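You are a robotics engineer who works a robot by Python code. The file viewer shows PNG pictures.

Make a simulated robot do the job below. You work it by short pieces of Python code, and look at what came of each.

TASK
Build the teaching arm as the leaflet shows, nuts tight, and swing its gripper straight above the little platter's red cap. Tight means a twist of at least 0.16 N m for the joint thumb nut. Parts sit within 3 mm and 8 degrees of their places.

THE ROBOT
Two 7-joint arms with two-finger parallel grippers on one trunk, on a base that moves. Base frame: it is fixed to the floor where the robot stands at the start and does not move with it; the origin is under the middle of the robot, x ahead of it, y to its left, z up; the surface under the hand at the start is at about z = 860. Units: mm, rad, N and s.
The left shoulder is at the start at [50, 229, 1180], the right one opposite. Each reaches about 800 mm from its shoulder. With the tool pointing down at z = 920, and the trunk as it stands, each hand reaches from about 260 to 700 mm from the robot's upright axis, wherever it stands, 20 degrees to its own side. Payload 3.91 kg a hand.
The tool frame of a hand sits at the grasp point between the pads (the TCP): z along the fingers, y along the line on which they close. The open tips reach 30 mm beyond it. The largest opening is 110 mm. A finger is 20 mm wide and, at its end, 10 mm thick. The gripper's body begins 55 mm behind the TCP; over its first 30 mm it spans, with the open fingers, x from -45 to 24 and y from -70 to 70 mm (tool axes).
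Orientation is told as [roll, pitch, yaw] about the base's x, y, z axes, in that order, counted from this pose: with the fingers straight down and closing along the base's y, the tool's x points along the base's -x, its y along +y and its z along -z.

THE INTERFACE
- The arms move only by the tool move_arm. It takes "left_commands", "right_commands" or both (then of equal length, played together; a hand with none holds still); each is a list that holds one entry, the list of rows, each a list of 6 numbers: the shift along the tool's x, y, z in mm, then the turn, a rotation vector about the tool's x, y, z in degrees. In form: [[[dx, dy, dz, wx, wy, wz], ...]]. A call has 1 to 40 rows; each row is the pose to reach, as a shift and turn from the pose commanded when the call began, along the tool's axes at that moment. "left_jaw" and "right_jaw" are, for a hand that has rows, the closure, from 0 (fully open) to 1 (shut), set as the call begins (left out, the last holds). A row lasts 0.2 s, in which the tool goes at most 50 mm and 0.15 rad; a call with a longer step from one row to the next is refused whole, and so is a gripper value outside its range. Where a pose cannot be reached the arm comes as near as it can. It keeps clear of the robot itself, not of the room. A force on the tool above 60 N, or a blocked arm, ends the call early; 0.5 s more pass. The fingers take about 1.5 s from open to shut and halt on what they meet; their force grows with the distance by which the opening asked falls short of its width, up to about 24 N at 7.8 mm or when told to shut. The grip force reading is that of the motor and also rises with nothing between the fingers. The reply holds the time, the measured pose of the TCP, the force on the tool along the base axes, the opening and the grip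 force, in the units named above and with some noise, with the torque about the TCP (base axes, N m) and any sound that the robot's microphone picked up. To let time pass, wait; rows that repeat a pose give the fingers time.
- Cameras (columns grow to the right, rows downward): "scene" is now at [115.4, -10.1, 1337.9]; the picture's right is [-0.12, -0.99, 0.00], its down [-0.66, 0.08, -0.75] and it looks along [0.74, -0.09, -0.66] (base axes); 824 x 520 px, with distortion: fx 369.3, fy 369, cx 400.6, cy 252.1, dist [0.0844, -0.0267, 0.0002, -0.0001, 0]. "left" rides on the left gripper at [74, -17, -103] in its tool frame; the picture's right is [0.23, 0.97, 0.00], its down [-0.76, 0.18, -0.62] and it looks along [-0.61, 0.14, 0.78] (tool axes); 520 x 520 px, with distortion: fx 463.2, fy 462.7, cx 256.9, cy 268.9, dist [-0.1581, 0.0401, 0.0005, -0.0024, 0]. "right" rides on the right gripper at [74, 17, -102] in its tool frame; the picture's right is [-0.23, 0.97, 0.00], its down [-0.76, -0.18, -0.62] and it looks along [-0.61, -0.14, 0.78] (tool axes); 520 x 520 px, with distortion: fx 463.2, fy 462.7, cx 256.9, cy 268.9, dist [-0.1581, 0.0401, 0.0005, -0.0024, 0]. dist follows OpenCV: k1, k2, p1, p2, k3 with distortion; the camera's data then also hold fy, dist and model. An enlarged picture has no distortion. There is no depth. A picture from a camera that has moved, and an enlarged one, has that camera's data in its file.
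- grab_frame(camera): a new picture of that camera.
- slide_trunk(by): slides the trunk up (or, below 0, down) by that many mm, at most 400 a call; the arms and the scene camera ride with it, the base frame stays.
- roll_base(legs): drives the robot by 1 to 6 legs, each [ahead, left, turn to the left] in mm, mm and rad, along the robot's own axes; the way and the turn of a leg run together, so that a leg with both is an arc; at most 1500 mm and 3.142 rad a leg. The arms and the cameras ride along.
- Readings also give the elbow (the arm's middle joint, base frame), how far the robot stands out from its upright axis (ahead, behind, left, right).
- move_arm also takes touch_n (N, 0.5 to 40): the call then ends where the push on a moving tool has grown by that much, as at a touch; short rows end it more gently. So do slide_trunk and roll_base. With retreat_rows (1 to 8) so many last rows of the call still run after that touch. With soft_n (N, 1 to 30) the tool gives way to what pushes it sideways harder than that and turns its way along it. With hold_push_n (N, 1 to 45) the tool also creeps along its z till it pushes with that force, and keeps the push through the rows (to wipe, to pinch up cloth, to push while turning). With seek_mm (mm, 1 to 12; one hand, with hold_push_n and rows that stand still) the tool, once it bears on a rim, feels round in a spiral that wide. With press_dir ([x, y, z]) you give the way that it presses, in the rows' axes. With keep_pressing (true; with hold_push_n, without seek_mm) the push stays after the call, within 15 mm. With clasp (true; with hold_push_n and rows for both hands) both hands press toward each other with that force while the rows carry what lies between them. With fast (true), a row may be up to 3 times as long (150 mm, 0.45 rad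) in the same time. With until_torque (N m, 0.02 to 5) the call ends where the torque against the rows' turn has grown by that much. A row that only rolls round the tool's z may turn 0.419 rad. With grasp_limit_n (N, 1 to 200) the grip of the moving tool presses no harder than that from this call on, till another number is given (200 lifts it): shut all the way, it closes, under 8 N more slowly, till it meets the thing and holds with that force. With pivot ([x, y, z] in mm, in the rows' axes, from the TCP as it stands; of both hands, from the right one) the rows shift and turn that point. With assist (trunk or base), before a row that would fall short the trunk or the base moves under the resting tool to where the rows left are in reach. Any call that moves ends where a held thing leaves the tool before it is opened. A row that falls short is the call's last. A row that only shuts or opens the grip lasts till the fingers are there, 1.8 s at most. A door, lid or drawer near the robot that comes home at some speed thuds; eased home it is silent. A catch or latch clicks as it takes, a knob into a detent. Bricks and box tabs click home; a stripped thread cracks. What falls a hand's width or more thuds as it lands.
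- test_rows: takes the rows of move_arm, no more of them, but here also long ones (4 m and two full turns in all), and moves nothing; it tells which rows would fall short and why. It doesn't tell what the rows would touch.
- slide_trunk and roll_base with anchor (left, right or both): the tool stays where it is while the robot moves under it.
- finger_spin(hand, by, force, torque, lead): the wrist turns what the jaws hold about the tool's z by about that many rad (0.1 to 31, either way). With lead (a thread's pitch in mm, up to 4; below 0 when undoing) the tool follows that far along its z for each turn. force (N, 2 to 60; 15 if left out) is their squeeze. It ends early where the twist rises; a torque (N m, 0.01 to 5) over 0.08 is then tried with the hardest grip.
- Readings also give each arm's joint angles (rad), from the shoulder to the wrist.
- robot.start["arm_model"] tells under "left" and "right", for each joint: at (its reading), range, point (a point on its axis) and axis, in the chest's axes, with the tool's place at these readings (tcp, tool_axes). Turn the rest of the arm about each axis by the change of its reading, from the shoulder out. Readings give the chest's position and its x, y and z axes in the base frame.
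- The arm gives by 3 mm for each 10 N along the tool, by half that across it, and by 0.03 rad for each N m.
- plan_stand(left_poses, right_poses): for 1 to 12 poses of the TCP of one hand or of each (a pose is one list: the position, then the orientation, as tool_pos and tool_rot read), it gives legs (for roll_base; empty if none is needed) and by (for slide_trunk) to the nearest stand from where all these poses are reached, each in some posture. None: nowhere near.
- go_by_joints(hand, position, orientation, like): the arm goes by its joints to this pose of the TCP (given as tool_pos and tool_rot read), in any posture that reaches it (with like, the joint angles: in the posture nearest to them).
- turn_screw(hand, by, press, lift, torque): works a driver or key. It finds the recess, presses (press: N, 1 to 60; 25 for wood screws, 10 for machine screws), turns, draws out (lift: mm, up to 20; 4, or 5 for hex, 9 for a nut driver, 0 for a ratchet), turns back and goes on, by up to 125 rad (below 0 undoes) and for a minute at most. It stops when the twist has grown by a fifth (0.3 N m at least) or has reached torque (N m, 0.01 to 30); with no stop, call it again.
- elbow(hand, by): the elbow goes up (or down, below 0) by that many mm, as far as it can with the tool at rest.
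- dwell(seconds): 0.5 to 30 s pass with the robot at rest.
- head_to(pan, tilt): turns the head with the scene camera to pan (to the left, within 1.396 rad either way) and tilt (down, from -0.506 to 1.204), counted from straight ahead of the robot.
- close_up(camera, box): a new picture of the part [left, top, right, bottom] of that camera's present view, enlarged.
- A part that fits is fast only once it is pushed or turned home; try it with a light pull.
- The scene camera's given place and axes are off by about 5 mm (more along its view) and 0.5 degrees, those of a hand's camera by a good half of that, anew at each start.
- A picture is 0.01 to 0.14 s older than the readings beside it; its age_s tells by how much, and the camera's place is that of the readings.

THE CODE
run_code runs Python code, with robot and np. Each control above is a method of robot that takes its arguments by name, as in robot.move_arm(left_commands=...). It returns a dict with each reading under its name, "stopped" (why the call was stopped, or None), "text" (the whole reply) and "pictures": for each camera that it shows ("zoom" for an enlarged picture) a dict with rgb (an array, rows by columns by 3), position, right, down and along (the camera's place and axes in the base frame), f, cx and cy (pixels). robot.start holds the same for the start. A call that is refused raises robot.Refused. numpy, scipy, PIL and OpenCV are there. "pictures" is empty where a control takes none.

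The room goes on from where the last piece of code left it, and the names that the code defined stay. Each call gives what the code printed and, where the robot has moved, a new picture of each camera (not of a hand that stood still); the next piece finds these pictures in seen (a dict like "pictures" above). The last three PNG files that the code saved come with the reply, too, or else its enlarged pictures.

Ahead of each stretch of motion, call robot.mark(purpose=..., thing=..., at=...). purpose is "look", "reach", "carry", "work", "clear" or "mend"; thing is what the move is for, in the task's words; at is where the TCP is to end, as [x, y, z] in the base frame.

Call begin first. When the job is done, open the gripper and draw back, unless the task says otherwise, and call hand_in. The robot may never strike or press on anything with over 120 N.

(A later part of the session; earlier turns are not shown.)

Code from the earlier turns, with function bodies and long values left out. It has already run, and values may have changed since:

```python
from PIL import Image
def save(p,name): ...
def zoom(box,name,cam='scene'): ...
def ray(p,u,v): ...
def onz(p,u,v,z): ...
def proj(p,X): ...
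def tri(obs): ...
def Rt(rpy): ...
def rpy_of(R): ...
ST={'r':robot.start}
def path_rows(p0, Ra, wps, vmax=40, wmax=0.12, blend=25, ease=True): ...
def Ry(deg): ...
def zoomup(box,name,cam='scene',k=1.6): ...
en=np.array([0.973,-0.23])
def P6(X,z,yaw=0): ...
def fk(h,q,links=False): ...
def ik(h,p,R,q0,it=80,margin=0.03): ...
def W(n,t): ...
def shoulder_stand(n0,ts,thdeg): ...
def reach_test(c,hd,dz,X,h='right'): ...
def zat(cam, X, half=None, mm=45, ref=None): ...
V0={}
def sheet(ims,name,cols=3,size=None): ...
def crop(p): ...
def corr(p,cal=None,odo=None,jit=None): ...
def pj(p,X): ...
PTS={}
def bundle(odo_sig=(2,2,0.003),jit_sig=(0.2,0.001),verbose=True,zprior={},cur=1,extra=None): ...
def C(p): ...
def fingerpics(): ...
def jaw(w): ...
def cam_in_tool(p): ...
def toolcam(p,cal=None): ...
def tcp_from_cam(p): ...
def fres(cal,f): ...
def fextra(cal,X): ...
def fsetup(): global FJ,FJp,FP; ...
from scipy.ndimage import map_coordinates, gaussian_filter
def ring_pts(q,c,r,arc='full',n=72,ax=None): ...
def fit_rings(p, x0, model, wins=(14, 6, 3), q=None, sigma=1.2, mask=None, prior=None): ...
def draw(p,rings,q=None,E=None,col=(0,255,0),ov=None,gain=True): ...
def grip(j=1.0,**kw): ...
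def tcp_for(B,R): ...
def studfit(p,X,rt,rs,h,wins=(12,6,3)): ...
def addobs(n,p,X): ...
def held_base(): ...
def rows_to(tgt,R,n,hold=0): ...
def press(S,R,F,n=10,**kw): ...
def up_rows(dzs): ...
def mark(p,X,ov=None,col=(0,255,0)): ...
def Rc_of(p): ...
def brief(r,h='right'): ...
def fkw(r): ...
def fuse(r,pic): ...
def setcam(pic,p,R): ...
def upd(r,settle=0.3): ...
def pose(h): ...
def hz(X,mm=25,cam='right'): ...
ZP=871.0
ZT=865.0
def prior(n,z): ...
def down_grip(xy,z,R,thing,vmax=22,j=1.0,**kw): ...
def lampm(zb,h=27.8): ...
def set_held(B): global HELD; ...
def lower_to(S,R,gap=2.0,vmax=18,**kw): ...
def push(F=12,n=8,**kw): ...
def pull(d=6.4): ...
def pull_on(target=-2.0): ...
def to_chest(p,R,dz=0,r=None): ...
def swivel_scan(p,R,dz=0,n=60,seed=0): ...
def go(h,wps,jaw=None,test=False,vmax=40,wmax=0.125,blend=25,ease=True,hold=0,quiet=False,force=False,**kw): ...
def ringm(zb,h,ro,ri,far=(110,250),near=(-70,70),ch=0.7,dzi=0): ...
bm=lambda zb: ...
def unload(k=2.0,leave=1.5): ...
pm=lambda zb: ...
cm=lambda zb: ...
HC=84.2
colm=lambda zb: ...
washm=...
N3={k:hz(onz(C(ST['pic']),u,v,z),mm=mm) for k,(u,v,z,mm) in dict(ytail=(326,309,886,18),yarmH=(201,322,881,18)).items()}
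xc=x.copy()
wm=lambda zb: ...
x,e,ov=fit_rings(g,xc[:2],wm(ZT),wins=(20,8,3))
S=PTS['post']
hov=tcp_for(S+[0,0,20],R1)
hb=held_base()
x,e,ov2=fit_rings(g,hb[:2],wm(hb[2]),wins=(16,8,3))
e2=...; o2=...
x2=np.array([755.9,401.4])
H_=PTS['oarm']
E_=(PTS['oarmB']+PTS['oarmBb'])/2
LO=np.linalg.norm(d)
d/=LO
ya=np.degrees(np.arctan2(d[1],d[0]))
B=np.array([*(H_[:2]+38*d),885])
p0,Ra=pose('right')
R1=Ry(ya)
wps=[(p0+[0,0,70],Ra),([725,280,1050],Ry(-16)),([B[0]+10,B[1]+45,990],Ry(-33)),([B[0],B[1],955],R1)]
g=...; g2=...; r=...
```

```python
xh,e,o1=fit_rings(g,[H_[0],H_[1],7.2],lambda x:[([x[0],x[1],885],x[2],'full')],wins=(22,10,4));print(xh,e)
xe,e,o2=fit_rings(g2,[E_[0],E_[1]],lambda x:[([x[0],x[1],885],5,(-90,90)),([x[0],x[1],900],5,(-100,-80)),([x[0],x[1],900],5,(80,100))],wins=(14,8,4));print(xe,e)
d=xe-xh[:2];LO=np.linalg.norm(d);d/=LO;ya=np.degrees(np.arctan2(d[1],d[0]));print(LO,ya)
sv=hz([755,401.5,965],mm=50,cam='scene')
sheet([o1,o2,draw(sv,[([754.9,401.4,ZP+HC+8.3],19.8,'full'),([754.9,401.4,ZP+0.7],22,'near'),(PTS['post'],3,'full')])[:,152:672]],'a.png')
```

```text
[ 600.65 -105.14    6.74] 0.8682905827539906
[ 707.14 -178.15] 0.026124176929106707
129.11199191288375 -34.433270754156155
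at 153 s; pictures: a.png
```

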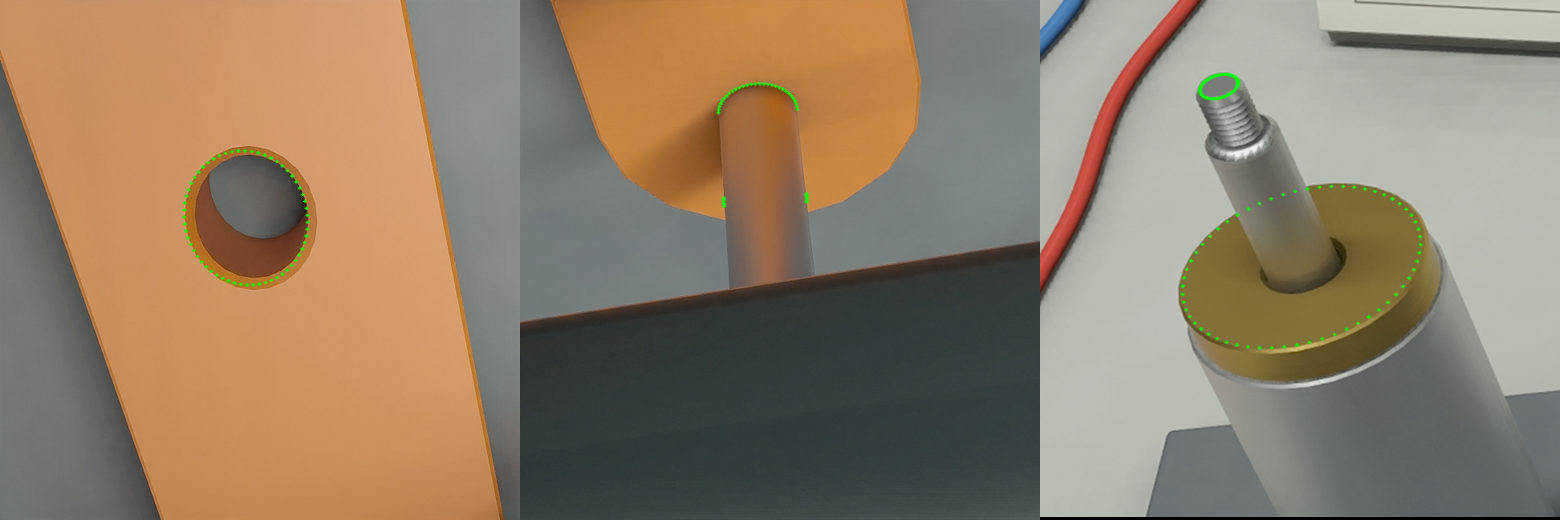

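```python
holem=lambda z,r=7.2:(lambda x:[([x[0],x[1],z],r,'full'),([x[0],x[1],z-0.9],r-0.9,'full')])
xh,e,o1=fit_rings(g,[601,-104.8],holem(885),wins=(5,3));print(xh,e)
d=xe-xh[:2];LO=np.linalg.norm(d);d/=LO;ya=np.degrees(np.arctan2(d[1],d[0]));print(LO,ya)
R1=Ry(ya);B=xh+37*d
down_grip(B,ZT+33,R1,'orange arm',vmax=20)
g=hz([*xh,885],mm=20)
x=onz(C(g),260,260,885)[:2]
# coarse centre from the dark bore, then rim fit
def best_fit(p,x0,model,span=2.0,step=0.5,wins=(4,3)):
    q=C(p);im=np.sqrt(p['rgb'].astype(float)+4);G=sum(gaussian_filter(im[...,k],1.5,order=(0,1))**2+gaussian_filter(im[...,k],1.5,order=(1,0))**2 for k in range(3))**0.5
    G=np.minimum(G,np.percentile(G,99.5))
    best=(-1,None)
    for dx in np.arange(-span,span+.01,step/2):
        for dy in np.arange(-span,span+.01,step/2):
            x=np.array(x0,float);x[:2]+=[dx,dy];s=0
            for c,r,arc in model(x):
                a=ring_pts(q,c,r,arc,n=48);uv=pj(q,np.array(c)+r*np.stack([np.cos(a),np.sin(a),0*a],1))
                s+=map_coordinates(G,[uv[:,1],uv[:,0]],order=1,mode='constant').sum()
            if s>best[0]:best=(s,x)
    return fit_rings(p,best[1],model,wins=wins)
x,e,ov=best_fit(g,xh,holem(885),span=3);print(x,e);set_held([*x,ZT])
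S=PTS['post'];R1=Ry(-91.1);p0,Ra=pose('right')
hov=tcp_for(S+[0,0,20],R1)
robot.mark(purpose='carry',thing='orange arm',at=tcp_for([S[0],S[1],ZP+HC+8.3],R1).tolist())
wps=[(p0+[0,0,70],Ra),([690,80,1050],Ry(-62)),([hov[0]-10,hov[1]-70,hov[2]+15],Ry(-88)),(hov,R1)]
r=go('right',wps,blend=40,vmax=40,hold=1);hb=held_base();print(r['right_joint angles'],hb)
g=hz(hb+[0,0,20],mm=30);x,e,ov2=best_fit(g,hb[:2],holem(hb[2]+20));print(x,e)
sv=hz(S+[0,0,20],mm=60,cam='scene')
sheet([ov,ov2,draw(sv,[(hb+[0,0,20],7.2,'full'),(S,3,'full')])[:,152:672]],'a.png')
```

```text
[ 601.08 -104.8 ] 0.4743904058736301
128.951719923362 -34.66393537887402
t 155.6 pos [ 630.76 -127.79  897.91] (read [629.9, -129.0, 898.1] ) rpy° [ -0.14   0.04 -34.66] F [0.5, 0.2, -0.1] mean [0.2, -0.06, 0.21] T [-0.14, -0.23, -0.04] w 41.7 g 23.9
[ 600.32 -106.49] 0.986406235483152
held [37.13  0.29 32.93]
t 159.4 pos [ 754.5   367.26 1058.35] (read [754.0, 366.6, 1057.8] ) rpy° [  0.28  -0.15 -91.03] F [-0.3, 1.3, -2.5] mean None T [-0.01, 0.01, 0.03] w 41.7 g 24.1
[1.407, 0.714, -1.325, 1.384, -1.723, 1.682, -0.169] [ 755.61  404.29 1025.32]
[755.45 404.38] 0.5424297959982624
at 159 s; pictures: scene, right, a.png
```

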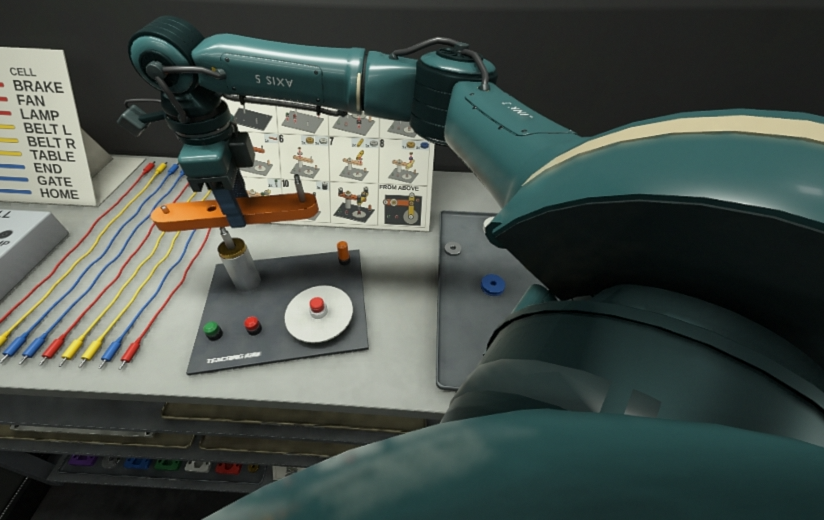

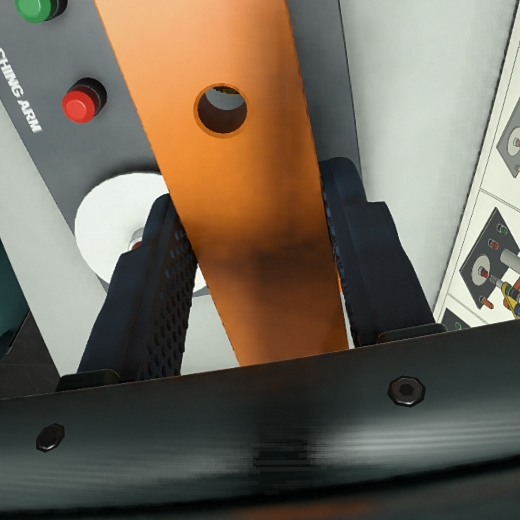

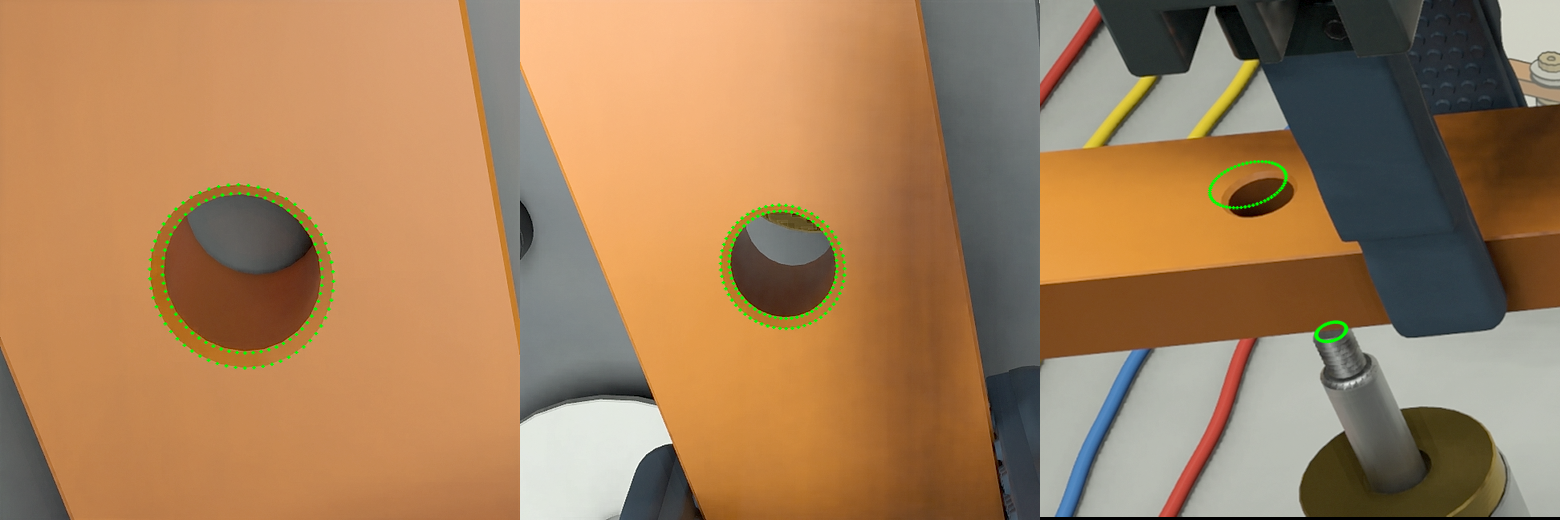

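```python
xs,e,ov=best_fit(sv,[x[0],x[1]-1],holem(hb[2]+18.5),span=3);print(xs,e)
ua=pj(C(g),[*x,hb[2]+20]);ub=pj(C(sv),[*xs,hb[2]+18.5])
X,res=tri([(C(g),*ua),(C(sv),*ub)]);print(X,res)
assert np.linalg.norm(X[:2]-x)<3
set_held([X[0],X[1],hb[2]])
x2=np.array([755.0,401.4]);ZS=ZP+HC+8.3
robot.mark(purpose='work',thing='orange arm',at=tcp_for([*x2,ZS],R1).tolist())
r=go('right',[(tcp_for([*x2,S[2]+8],R1),R1),(tcp_for([*x2,ZS+5],R1),R1)],vmax=5,touch_n=7,blend=5)
print(held_base())
if not r['stopped']: r=push(6,6)
sv=hz([755,380,975],mm=70,cam='scene');sheet([sv['rgb']],'a.png')
```

```text
[754.17 402.38] 0.4942119341727188
[ 755.22  403.22 1042.81] [0.37, 0.37]
held [36.05 -0.08 32.93]
t 162.0 pos [ 753.73  364.51 1027.17] (read [754.2, 364.3, 1027.7] ) rpy° [  0.12   0.7  -91.23] F [0.1, 1.5, -3.2] mean None T [-0.02, 0.02, 0.0] w 41.7 g 23.9
STOPPED stopped in row 10 (right hand): the force on the tool changed by as much as was asked; the commanded pose now lies on the row's line, as far along as the tool got
  > stopped in row 10 (right hand): the force on the tool changed by as much as was asked; the commanded pose now lies on the row's line, as far along as the tool got
[754.49 400.96 994.68]
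at 162 s; pictures: scene, right, a.png
```

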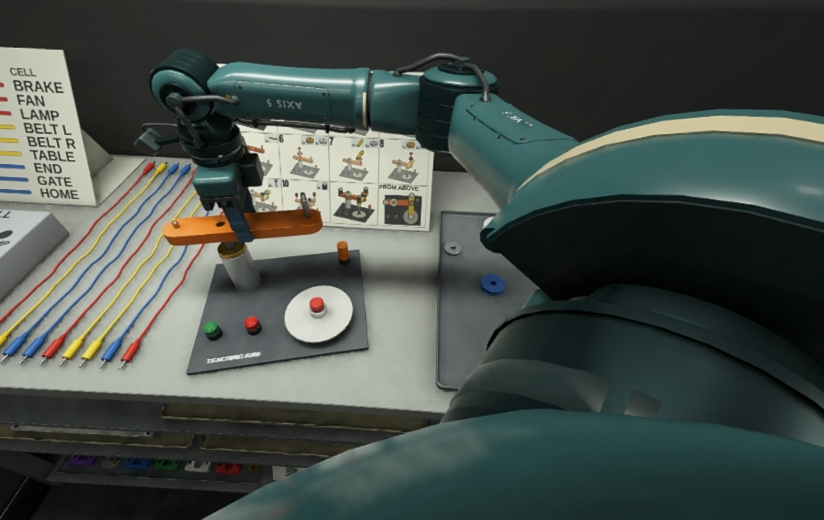

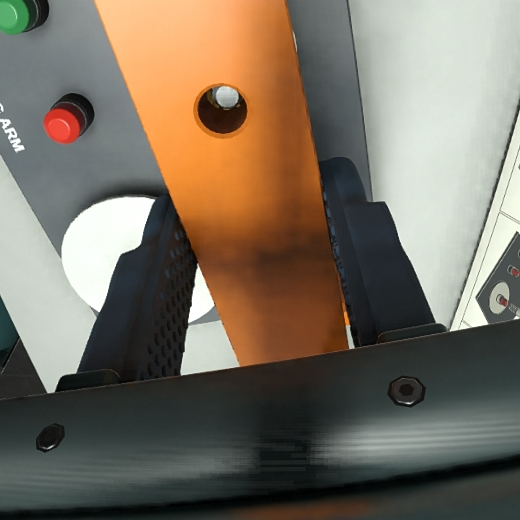

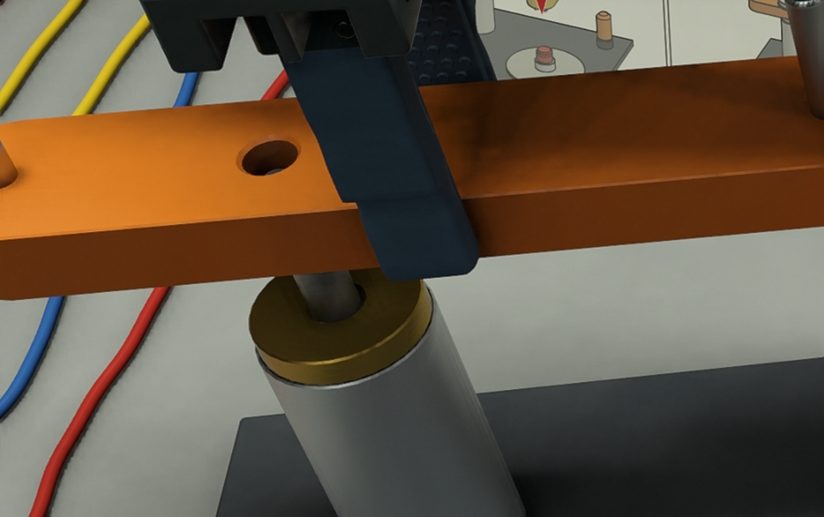

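```python
hb=held_base()
g=hz(hb+[0,0,15],mm=14)
xh,e,o1=best_fit(g,hb[:2],holem(hb[2]+18.5));print('hole',xh,e)
xp,e,o2=best_fit(g,hb[:2],lambda x:[([x[0],x[1],S[2]],3.0,'full')],span=3);print('post',xp,e,hb)
sheet([o1,o2],'a.png')
```

```text
hole [754.56 401.3 ] 0.8851841389106636
post [755.81 402.63] 0.7188867466221813 [754.49 400.96 994.68]
at 162 s; pictures: a.png
```

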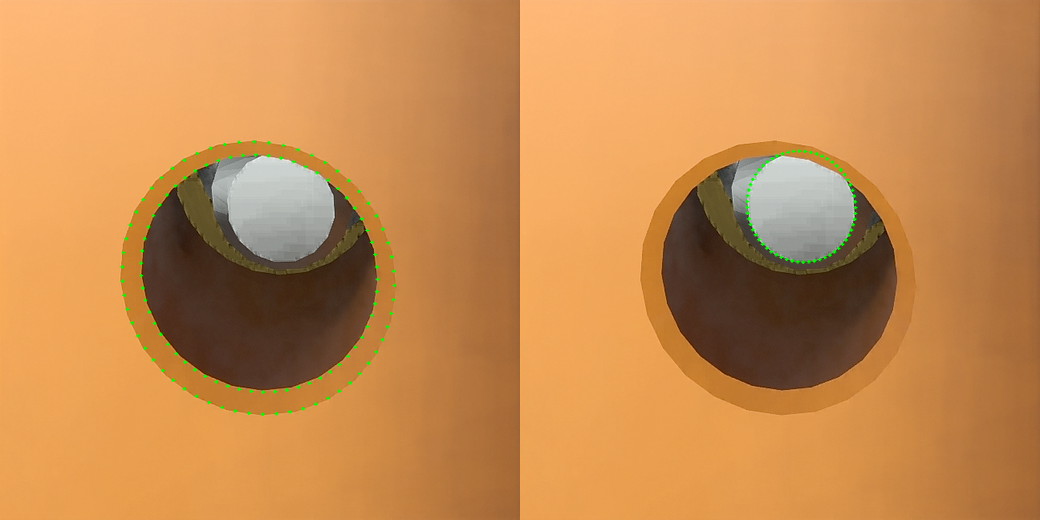

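```python
set_held([xh[0],xh[1],hb[2]])
p0,Ra=pose('right');t=tcp_for([xp[0],xp[1],hb[2]+0.5],R1)
r=upd(robot.move_arm(right_commands=[rows_to(t,R1,1,hold=12)],hold_push_n=6));brief(r);print(held_base())
sv=hz([755,380,975],mm=70,cam='scene');sheet([sv['rgb']],'a.png')
```

```text
held [36.39 -0.03 32.94]
t 164.9 pos [755.32 365.2  997.67] (read [755.0, 365.2, 998.1] ) rpy° [ -0.2   -0.5  -91.31] F [0.1, -1.3, -2.6] mean [0.04, 0.26, -2.99] T [0.01, 0.01, 0.01] w 41.7 g 24.0
[756.   401.3  964.42]
at 165 s; pictures: scene, right, a.png
```

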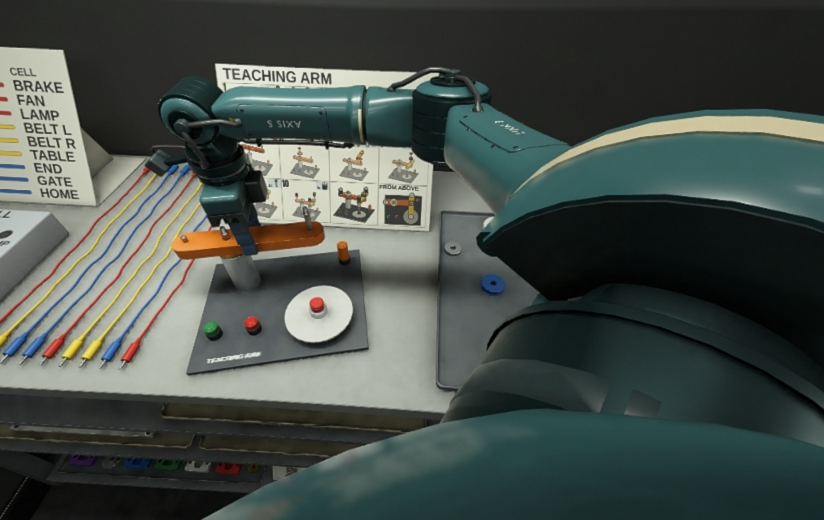

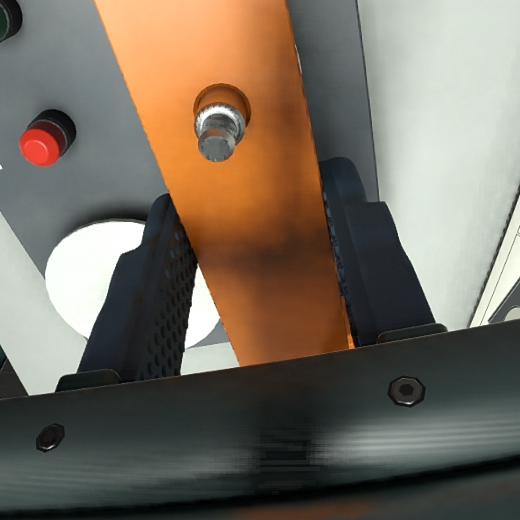

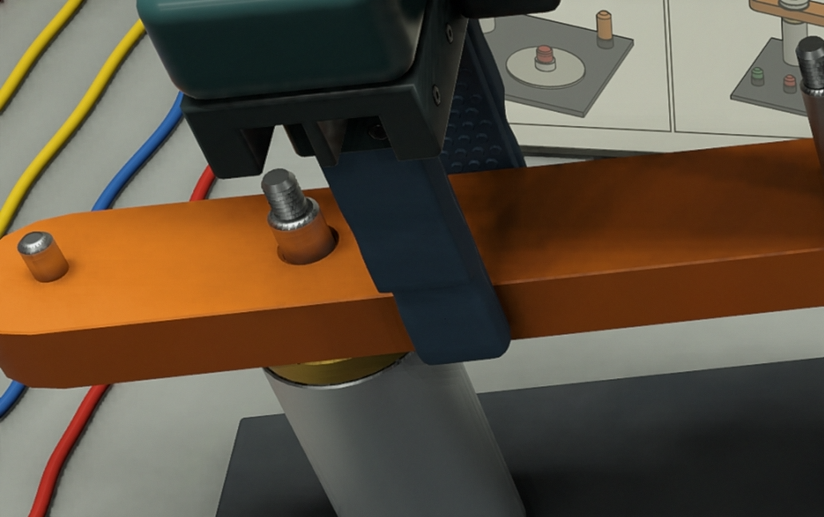

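```python
r=push(7,4)
robot.mark(purpose='clear',thing='orange arm',at=[755,365,1055])
unload(leave=0);r=grip(jaw(72))
B=prior('white',ZT+12);print(B)
p0,Ra=pose('right');R1=Ry(-14)
wps=[(p0+[0,0,85],Ra),([750,220,1080],Ry(-72)),([B[0]-25,B[1]+40,985],Ry(-20)),([B[0],B[1],940],R1)]
if go('right',wps,blend=22,vmax=44,hold=1,test=True):
    robot.mark(purpose='reach',thing='white pulley',at=[B[0],B[1],897])
    r=go('right',wps,blend=22,vmax=44,hold=1);print(r['right_joint angles'])
    g=hz(B-[0,0,5],mm=36)
    x,e,ov=fit_rings(g,[B[0],B[1],12,27,7.2],lambda x:washm(ZT,x[2],x[3],x[4])(x),wins=(25,10,4));print(x,e)
    sv=hz([755,370,985],mm=85,cam='scene')
    sheet([ov,sv['rgb']],'a.png')
```

```text
t 165.9 pos [755.05 365.33 997.44] (read [755.0, 365.2, 997.7] ) rpy° [ -0.11  -0.06 -91.28] F [-0.2, -1.5, 4.1] mean [-0.28, -1.72, 3.13] T [0.14, 0.05, -0.01] w 41.7 g 24.1
part base [755.77 401.69 964.47]
t 166.4 pos [755.13 365.44 997.47] (read [755.1, 365.3, 997.7] ) rpy° [ -0.12  -0.08 -91.28] F [-0.1, -1.0, 1.8] mean None T [0.14, 0.05, 0.0] w 41.7 g 23.6
t 167.6 pos [755.17 365.32 997.56] (read [755.1, 365.2, 997.8] ) rpy° [ -0.12  -0.07 -91.28] F [0.5, -1.0, 0.5] mean [0.19, 0.02, -0.22] T [0.0, 0.03, 0.01] w 71.6 g 0.0
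[819.86 -93.66 877.  ]
17 every row is in reach
t 171.1 pos [821.01 -92.21 939.11] (read [820.8, -91.9, 938.9] ) rpy° [ -0.37   0.27 -13.78] F [0.0, -0.2, 0.6] mean None T [0.0, -0.02, 0.03] w 71.6 g 0.0
[1.077, 1.686, -1.557, 1.415, -1.431, 1.115, -2.466]
[819.19 -95.54   8.48  27.43   6.26] 0.3364374305680946
at 171 s; pictures: scene, right, a.png
```

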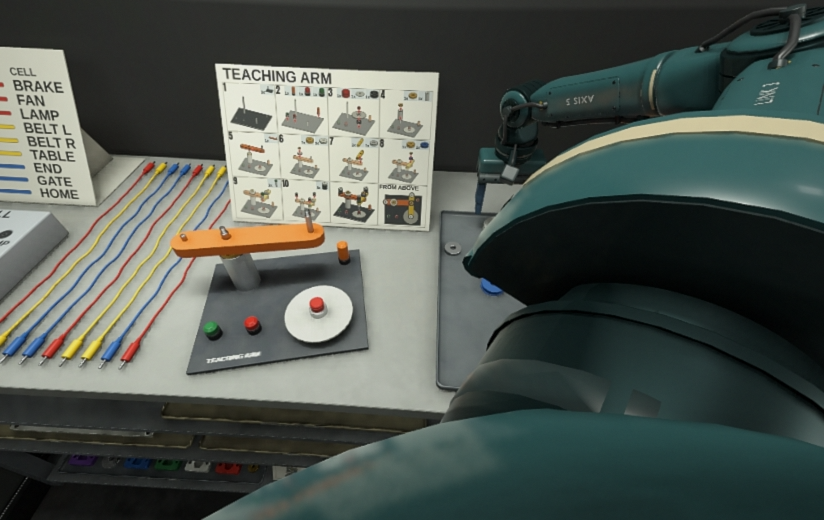

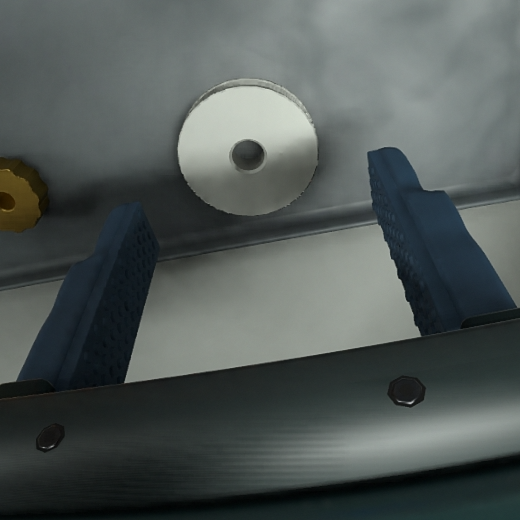

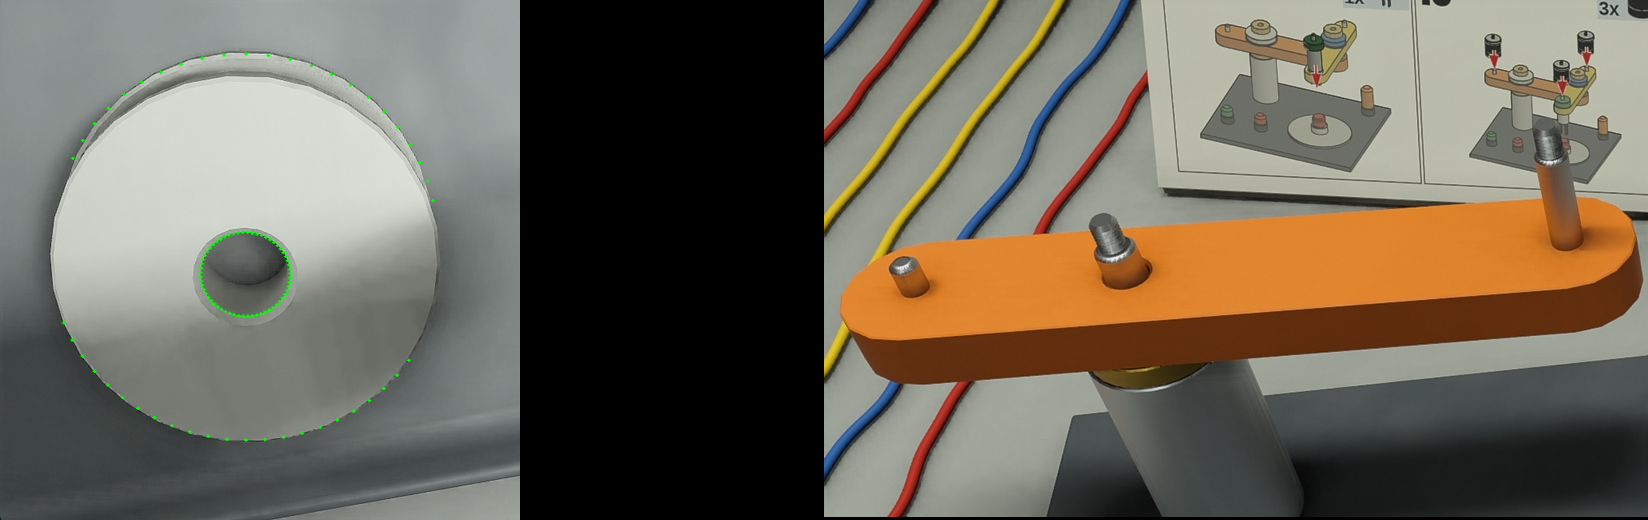

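```python
def pulm(zb,h,ro,ri,far=(135,225),near=(-45,45)):
    return lambda x:[([x[0],x[1],zb+h-0.6],ro,far),([x[0],x[1],zb+h],ri,'full'),([x[0],x[1],zb+h-0.9],ri-0.9,'full'),([x[0],x[1],zb+0.9],ro,near)]
x,e,ov=best_fit(g,[818.5,-95.3,12,27],lambda x:pulm(ZT,x[2],x[3],7.2,far=(110,250),near=(-60,60))(x),wins=(5,3));print(x,e)
xc=x.copy();wm=lambda zb:pulm(zb,xc[2],xc[3],7.2)
nz=hz(onz(C(ST['pic']),12,197,877),mm=22)
down_grip(xc,ZT+31.5,R1,'white pulley',vmax=18)
g=hz([xc[0],xc[1],ZT+6],mm=36)
x,e,ov1=best_fit(g,xc[:2],wm(ZT),span=3);print(x,e);set_held([*x,ZT])
S=PTS['post'];R1=Ry(-10);p0,Ra=pose('right')
hov=tcp_for(S+[0,0,20],R1)
ZA=ZS+19.5
robot.mark(purpose='carry',thing='white pulley',at=tcp_for([S[0],S[1],ZA],R1).tolist())
wps=[(p0+[0,0,70],Ra),([745,130,1085],Ry(-12)),([hov[0]-3,hov[1]-45,1092],Ry(-10)),(hov,R1)]
r=go('right',wps,blend=30,vmax=42,hold=1);hb=held_base();print(r['right_joint angles'],hb)
g=hz(hb+[0,0,0],mm=42);x,e,ov2=best_fit(g,hb[:2],wm(hb[2]));print(x,e)
sv=hz(S+[0,0,15],mm=50,cam='scene')
sheet([ov,ov2,draw(sv,[(hb+[0,0,xc[2]],7.2,'full'),(hb+[0,0,0.9],xc[3],'near'),(S,3,'full')])[:,152:672]],'a.png')
```

```text
[818.58 -95.17  10.91  26.82] 0.48401673915188964
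t 173.5 pos [818.35 -96.03 898.06] (read [819.0, -95.2, 897.4] ) rpy° [ -0.34  -0.33 -13.84] F [0.4, 0.2, -1.0] mean [0.08, 0.12, 0.3] T [0.02, 0.01, -0.03] w 52.2 g 24.2
[818.97 -96.36] 0.5485026767348467
held [-0.49  0.02 33.07]
t 177.5 pos [ 755.53  400.99 1062.37] (read [755.7, 401.3, 1062.4] ) rpy° [  0.45  -0.03 -10.37] F [0.0, 0.0, -1.4] mean None T [-0.01, 0.0, -0.01] w 52.2 g 24.1
[1.407, 0.595, -1.285, 1.244, -1.763, 1.7, -1.606] [ 756.08  401.18 1029.3 ]
[756.01 401.07] 0.5265922236799941
at 178 s; pictures: scene, right, a.png
```

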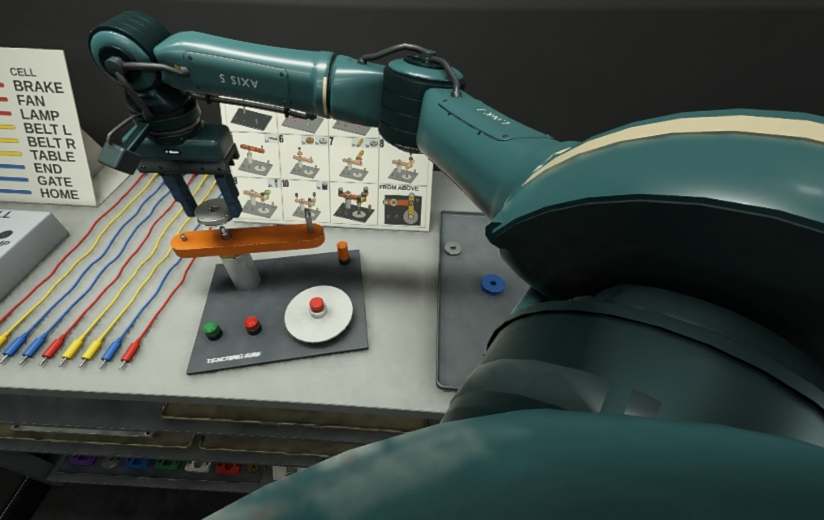

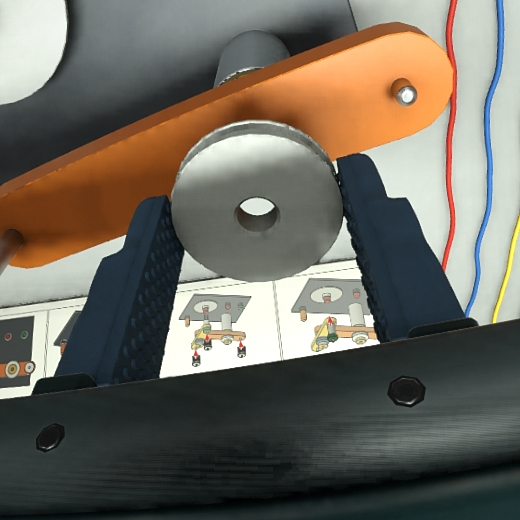

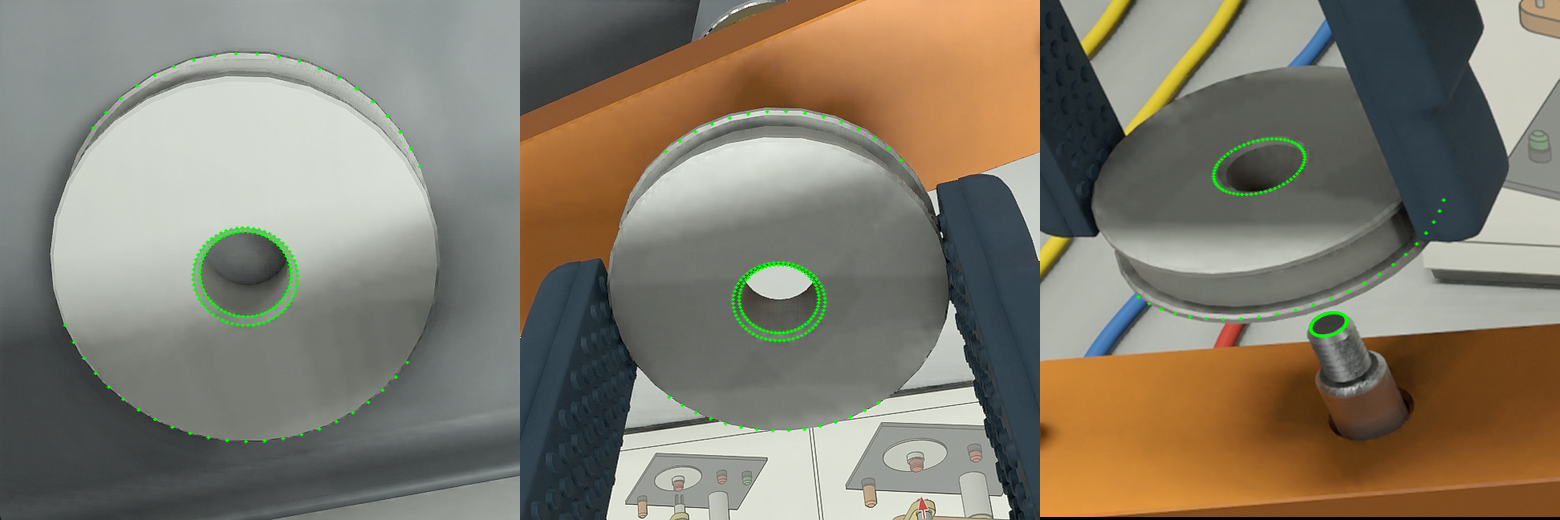

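```python
set_held([x[0],x[1],hb[2]])
x2=np.array([755.2,401.5])
robot.mark(purpose='work',thing='white pulley',at=tcp_for([*x2,ZA],R1).tolist())
lower_to([*x2,S[2]],R1,gap=3,vmax=14)
r=push(7,12)
g=hz(held_base()+[0,0,14],mm=30);sv=hz(S+[0,0,-10],mm=40,cam='scene');sheet([g['rgb'],crop(sv)],'a.png')
```

```text
held [-0.44 -0.1  33.06]
t 178.8 pos [ 754.39  400.45 1040.16] (read [755.0, 400.8, 1040.4] ) rpy° [-0.06 -0.1  -9.83] F [0.3, -0.6, -0.3] mean None T [0.02, -0.03, 0.0] w 52.2 g 24.0
t 181.4 pos [ 755.18  401.47 1016.76] (read [755.8, 401.5, 1017.1] ) rpy° [ 0.36 -0.15 -9.76] F [0.7, 4.5, 5.3] mean [1.15, 1.59, 0.76] T [0.08, -0.05, 0.04] w 52.2 g 23.6
part base [755.73 401.48 983.7 ]
at 181 s; pictures: scene, right, a.png
```

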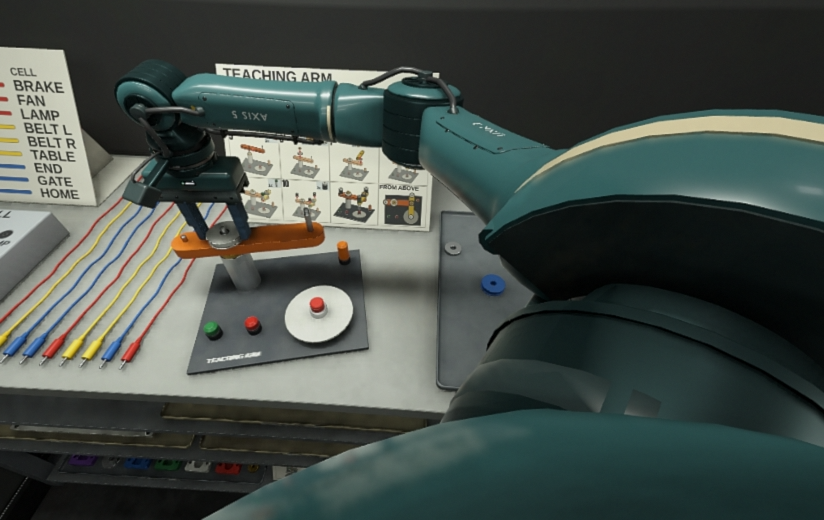

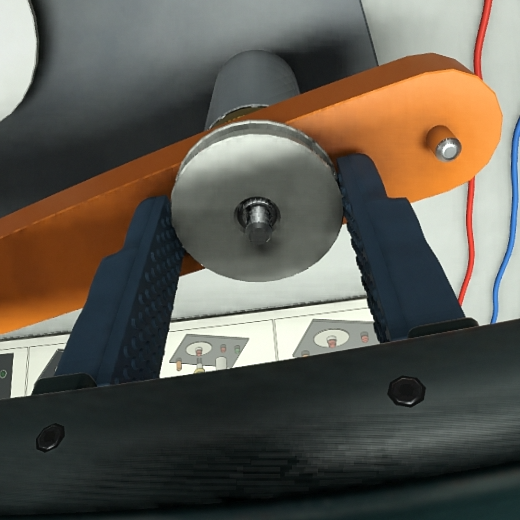

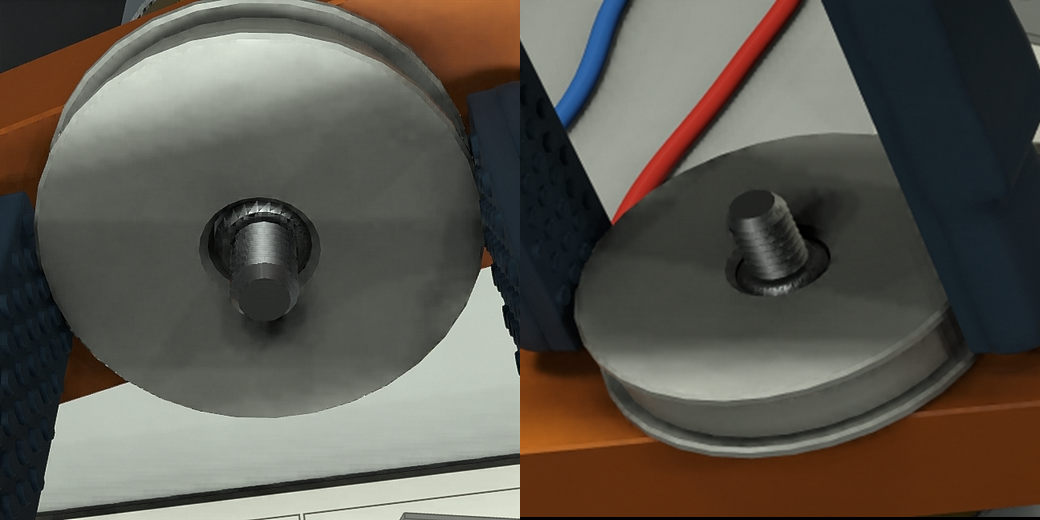

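```python
robot.mark(purpose='clear',thing='white pulley',at=[755,401,1075])
unload(leave=0);r=grip(jaw(62))
B=prior('nut2',ZT+14);print(B)
p0,Ra=pose('right');R1=Ry(-40)
wps=[(p0+[0,0,62],Ra),([748,220,1080],Ry(-18)),([B[0]-10,B[1]+40,985],Ry(-38)),([B[0],B[1],940],R1)]
if go('right',wps,blend=22,vmax=44,hold=1,test=True):
    robot.mark(purpose='reach',thing='thumb nut',at=[B[0],B[1],899])
    r=go('right',wps,blend=22,vmax=44,hold=1,jaw=jaw(54));print(r['right_joint angles'])
    g=hz(B-[0,0,5],mm=24)
    sheet([mark(g,B),nz['rgb']],'a.png')
```

```text
t 182.0 pos [ 755.48  402.03 1017.82] (read [755.8, 401.6, 1017.1] ) rpy° [ 0.17 -0.17 -9.77] F [2.4, 4.7, -0.9] mean None T [0.07, -0.03, 0.02] w 52.2 g 24.2
t 183.0 pos [ 755.5   400.58 1017.14] (read [755.3, 400.4, 1017.0] ) rpy° [ 0.21 -0.16 -9.85] F [0.5, 0.3, 0.7] mean [0.1, 0.71, 0.0] T [-0.03, 0.0, 0.0] w 61.6 g 0.0
[ 789.31 -192.34  879.  ]
19 every row is in reach
t 187.1 pos [ 787.86 -192.8   945.52] (read [787.7, -192.9, 945.6] ) rpy° [ -0.57   0.25 -39.92] F [0.4, 0.0, -0.4] mean None T [-0.01, 0.01, -0.01] w 53.5 g 0.1
[1.059, 1.859, -1.669, 1.365, -1.281, 1.044, -2.29]
at 187 s; pictures: scene, right, a.png
```

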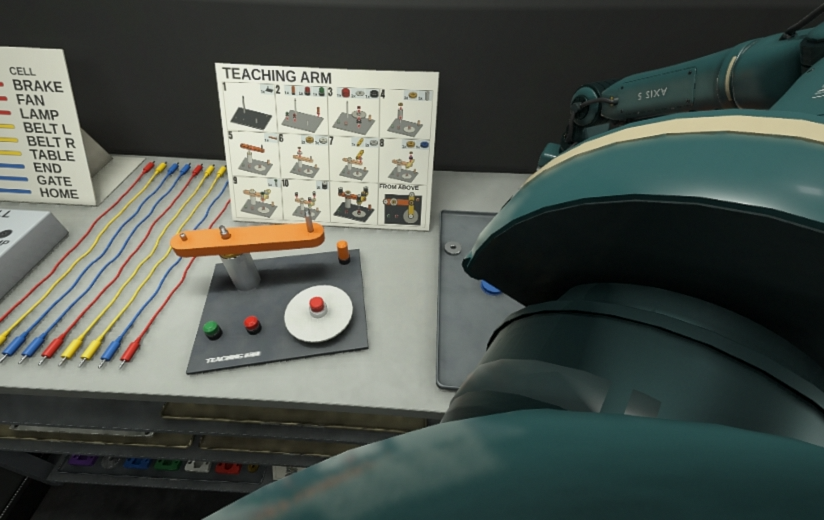

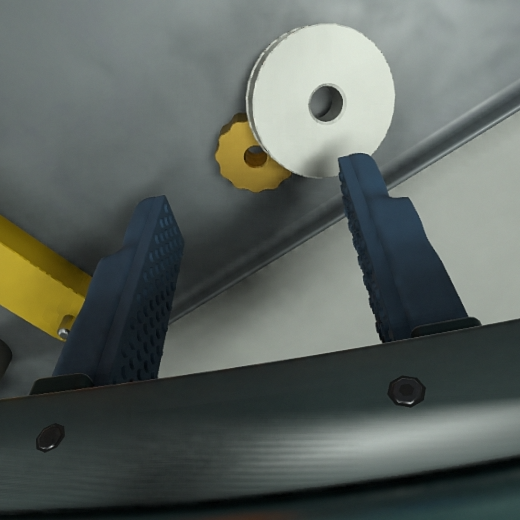

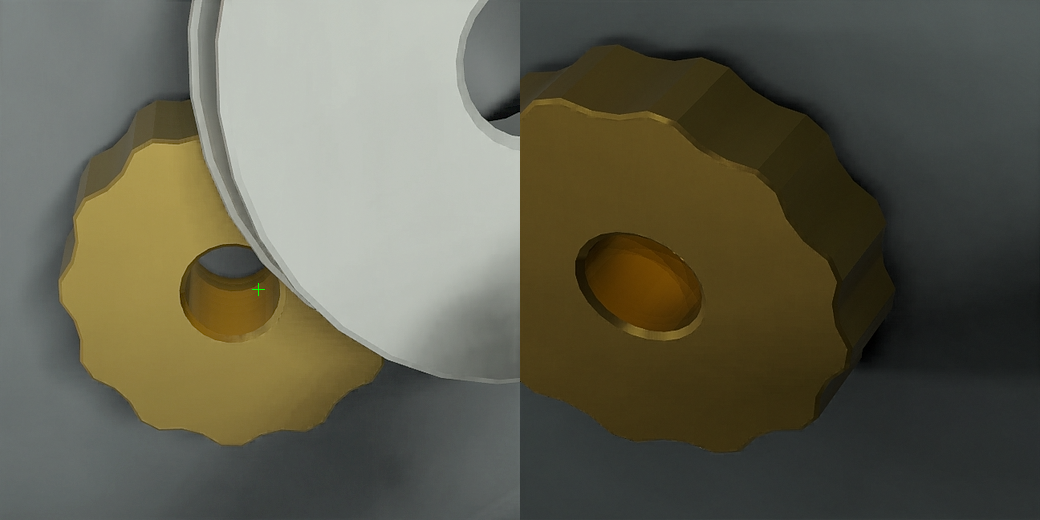

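```python
print(ST['r']['text'][-300:])
r=upd(robot.dwell(seconds=0.6));brief(r)
pic=ST['pic']
g=hz(onz(C(pic),305,110,880),mm=50)
sv=hz([755,370,985],mm=85,cam='scene')
sheet([pic['rgb'],g['rgb']],'a.png');sheet([mark(sv,[PTS['post']])],'b.png')
```

```text
of: [5.236, -0.698]
trunk travel left (down, up): [-473.0, 30.0]
robot x, y, heading: [178.6, 185.6, 0.739]
stands out: [415.0, 295.0, 587.0, 739.0]
chest position: [178.8, 187.8, 1250.6]
chest axes: [[0.7399, 0.6727, 0.0], [-0.6727, 0.7399, -0.0001], [0.0, 0.0, 1.0]]
head pan, tilt: [-0.901, 0.801]
t 187.7 pos [ 787.9  -192.63  945.71] (read [787.7, -192.7, 945.8] ) rpy° [ -0.58   0.22 -39.92] F [0.2, 0.6, -0.3] mean [-0.03, -0.09, -0.15] T [0.04, 0.0, 0.02] w 53.5 g 0.0
at 188 s; pictures: scene, a.png, b.png
```

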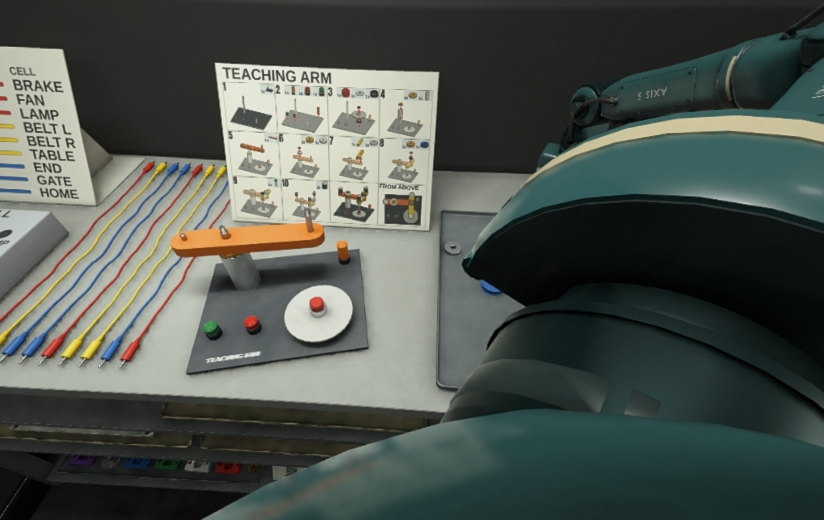

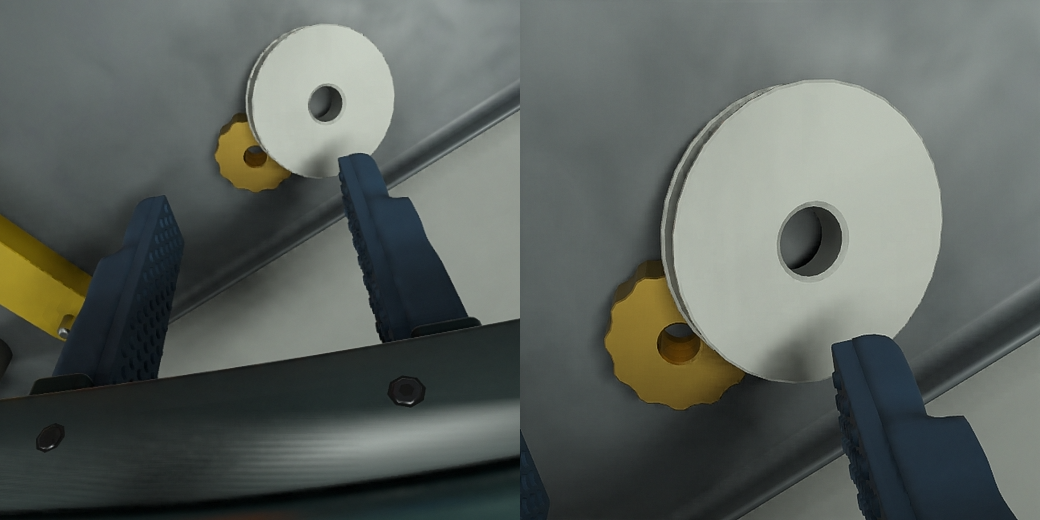

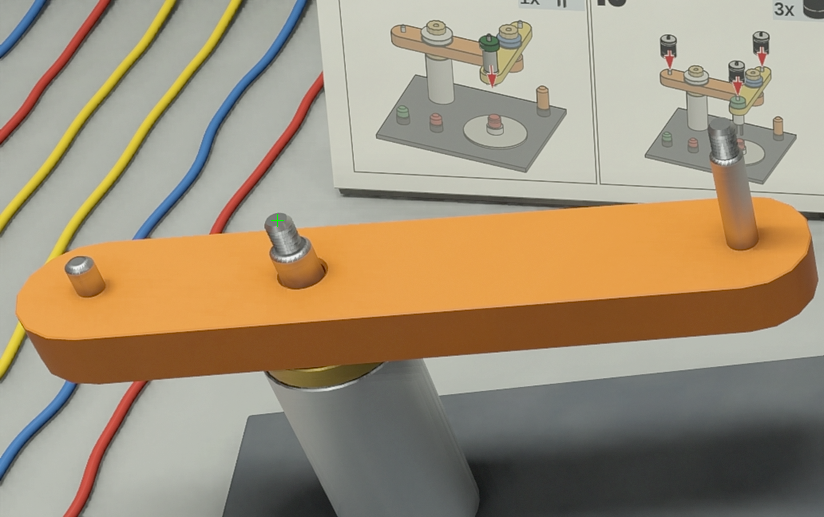

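```python
def frame_of(n):
    n=np.array(n,float);n/=np.linalg.norm(n);a=np.array([1.,0,0]);a-=n*(a@n);a/=np.linalg.norm(a);return np.stack([a,np.cross(n,a),n],1)
def tilted_cam(q,c,n):
    Fm=frame_of(n);t=dict(q);t.update(position=Fm.T@(q['position']-c),right=Fm.T@q['right'],down=Fm.T@q['down'],along=Fm.T@q['along']);return t
g=hz(onz(C(pic),322,102,885),mm=34);q=C(g)
im=g['rgb'].astype(float)
gray=im.min(2)
# outline of the top face and chamfer ring by radial edge search
print(g['f']);save(g,'a.png')
Image.fromarray(g['rgb']).resize((1040,1040),Image.LANCZOS).save('a.png')
```

```text
1168.6
at 188 s; pictures: a.png
```

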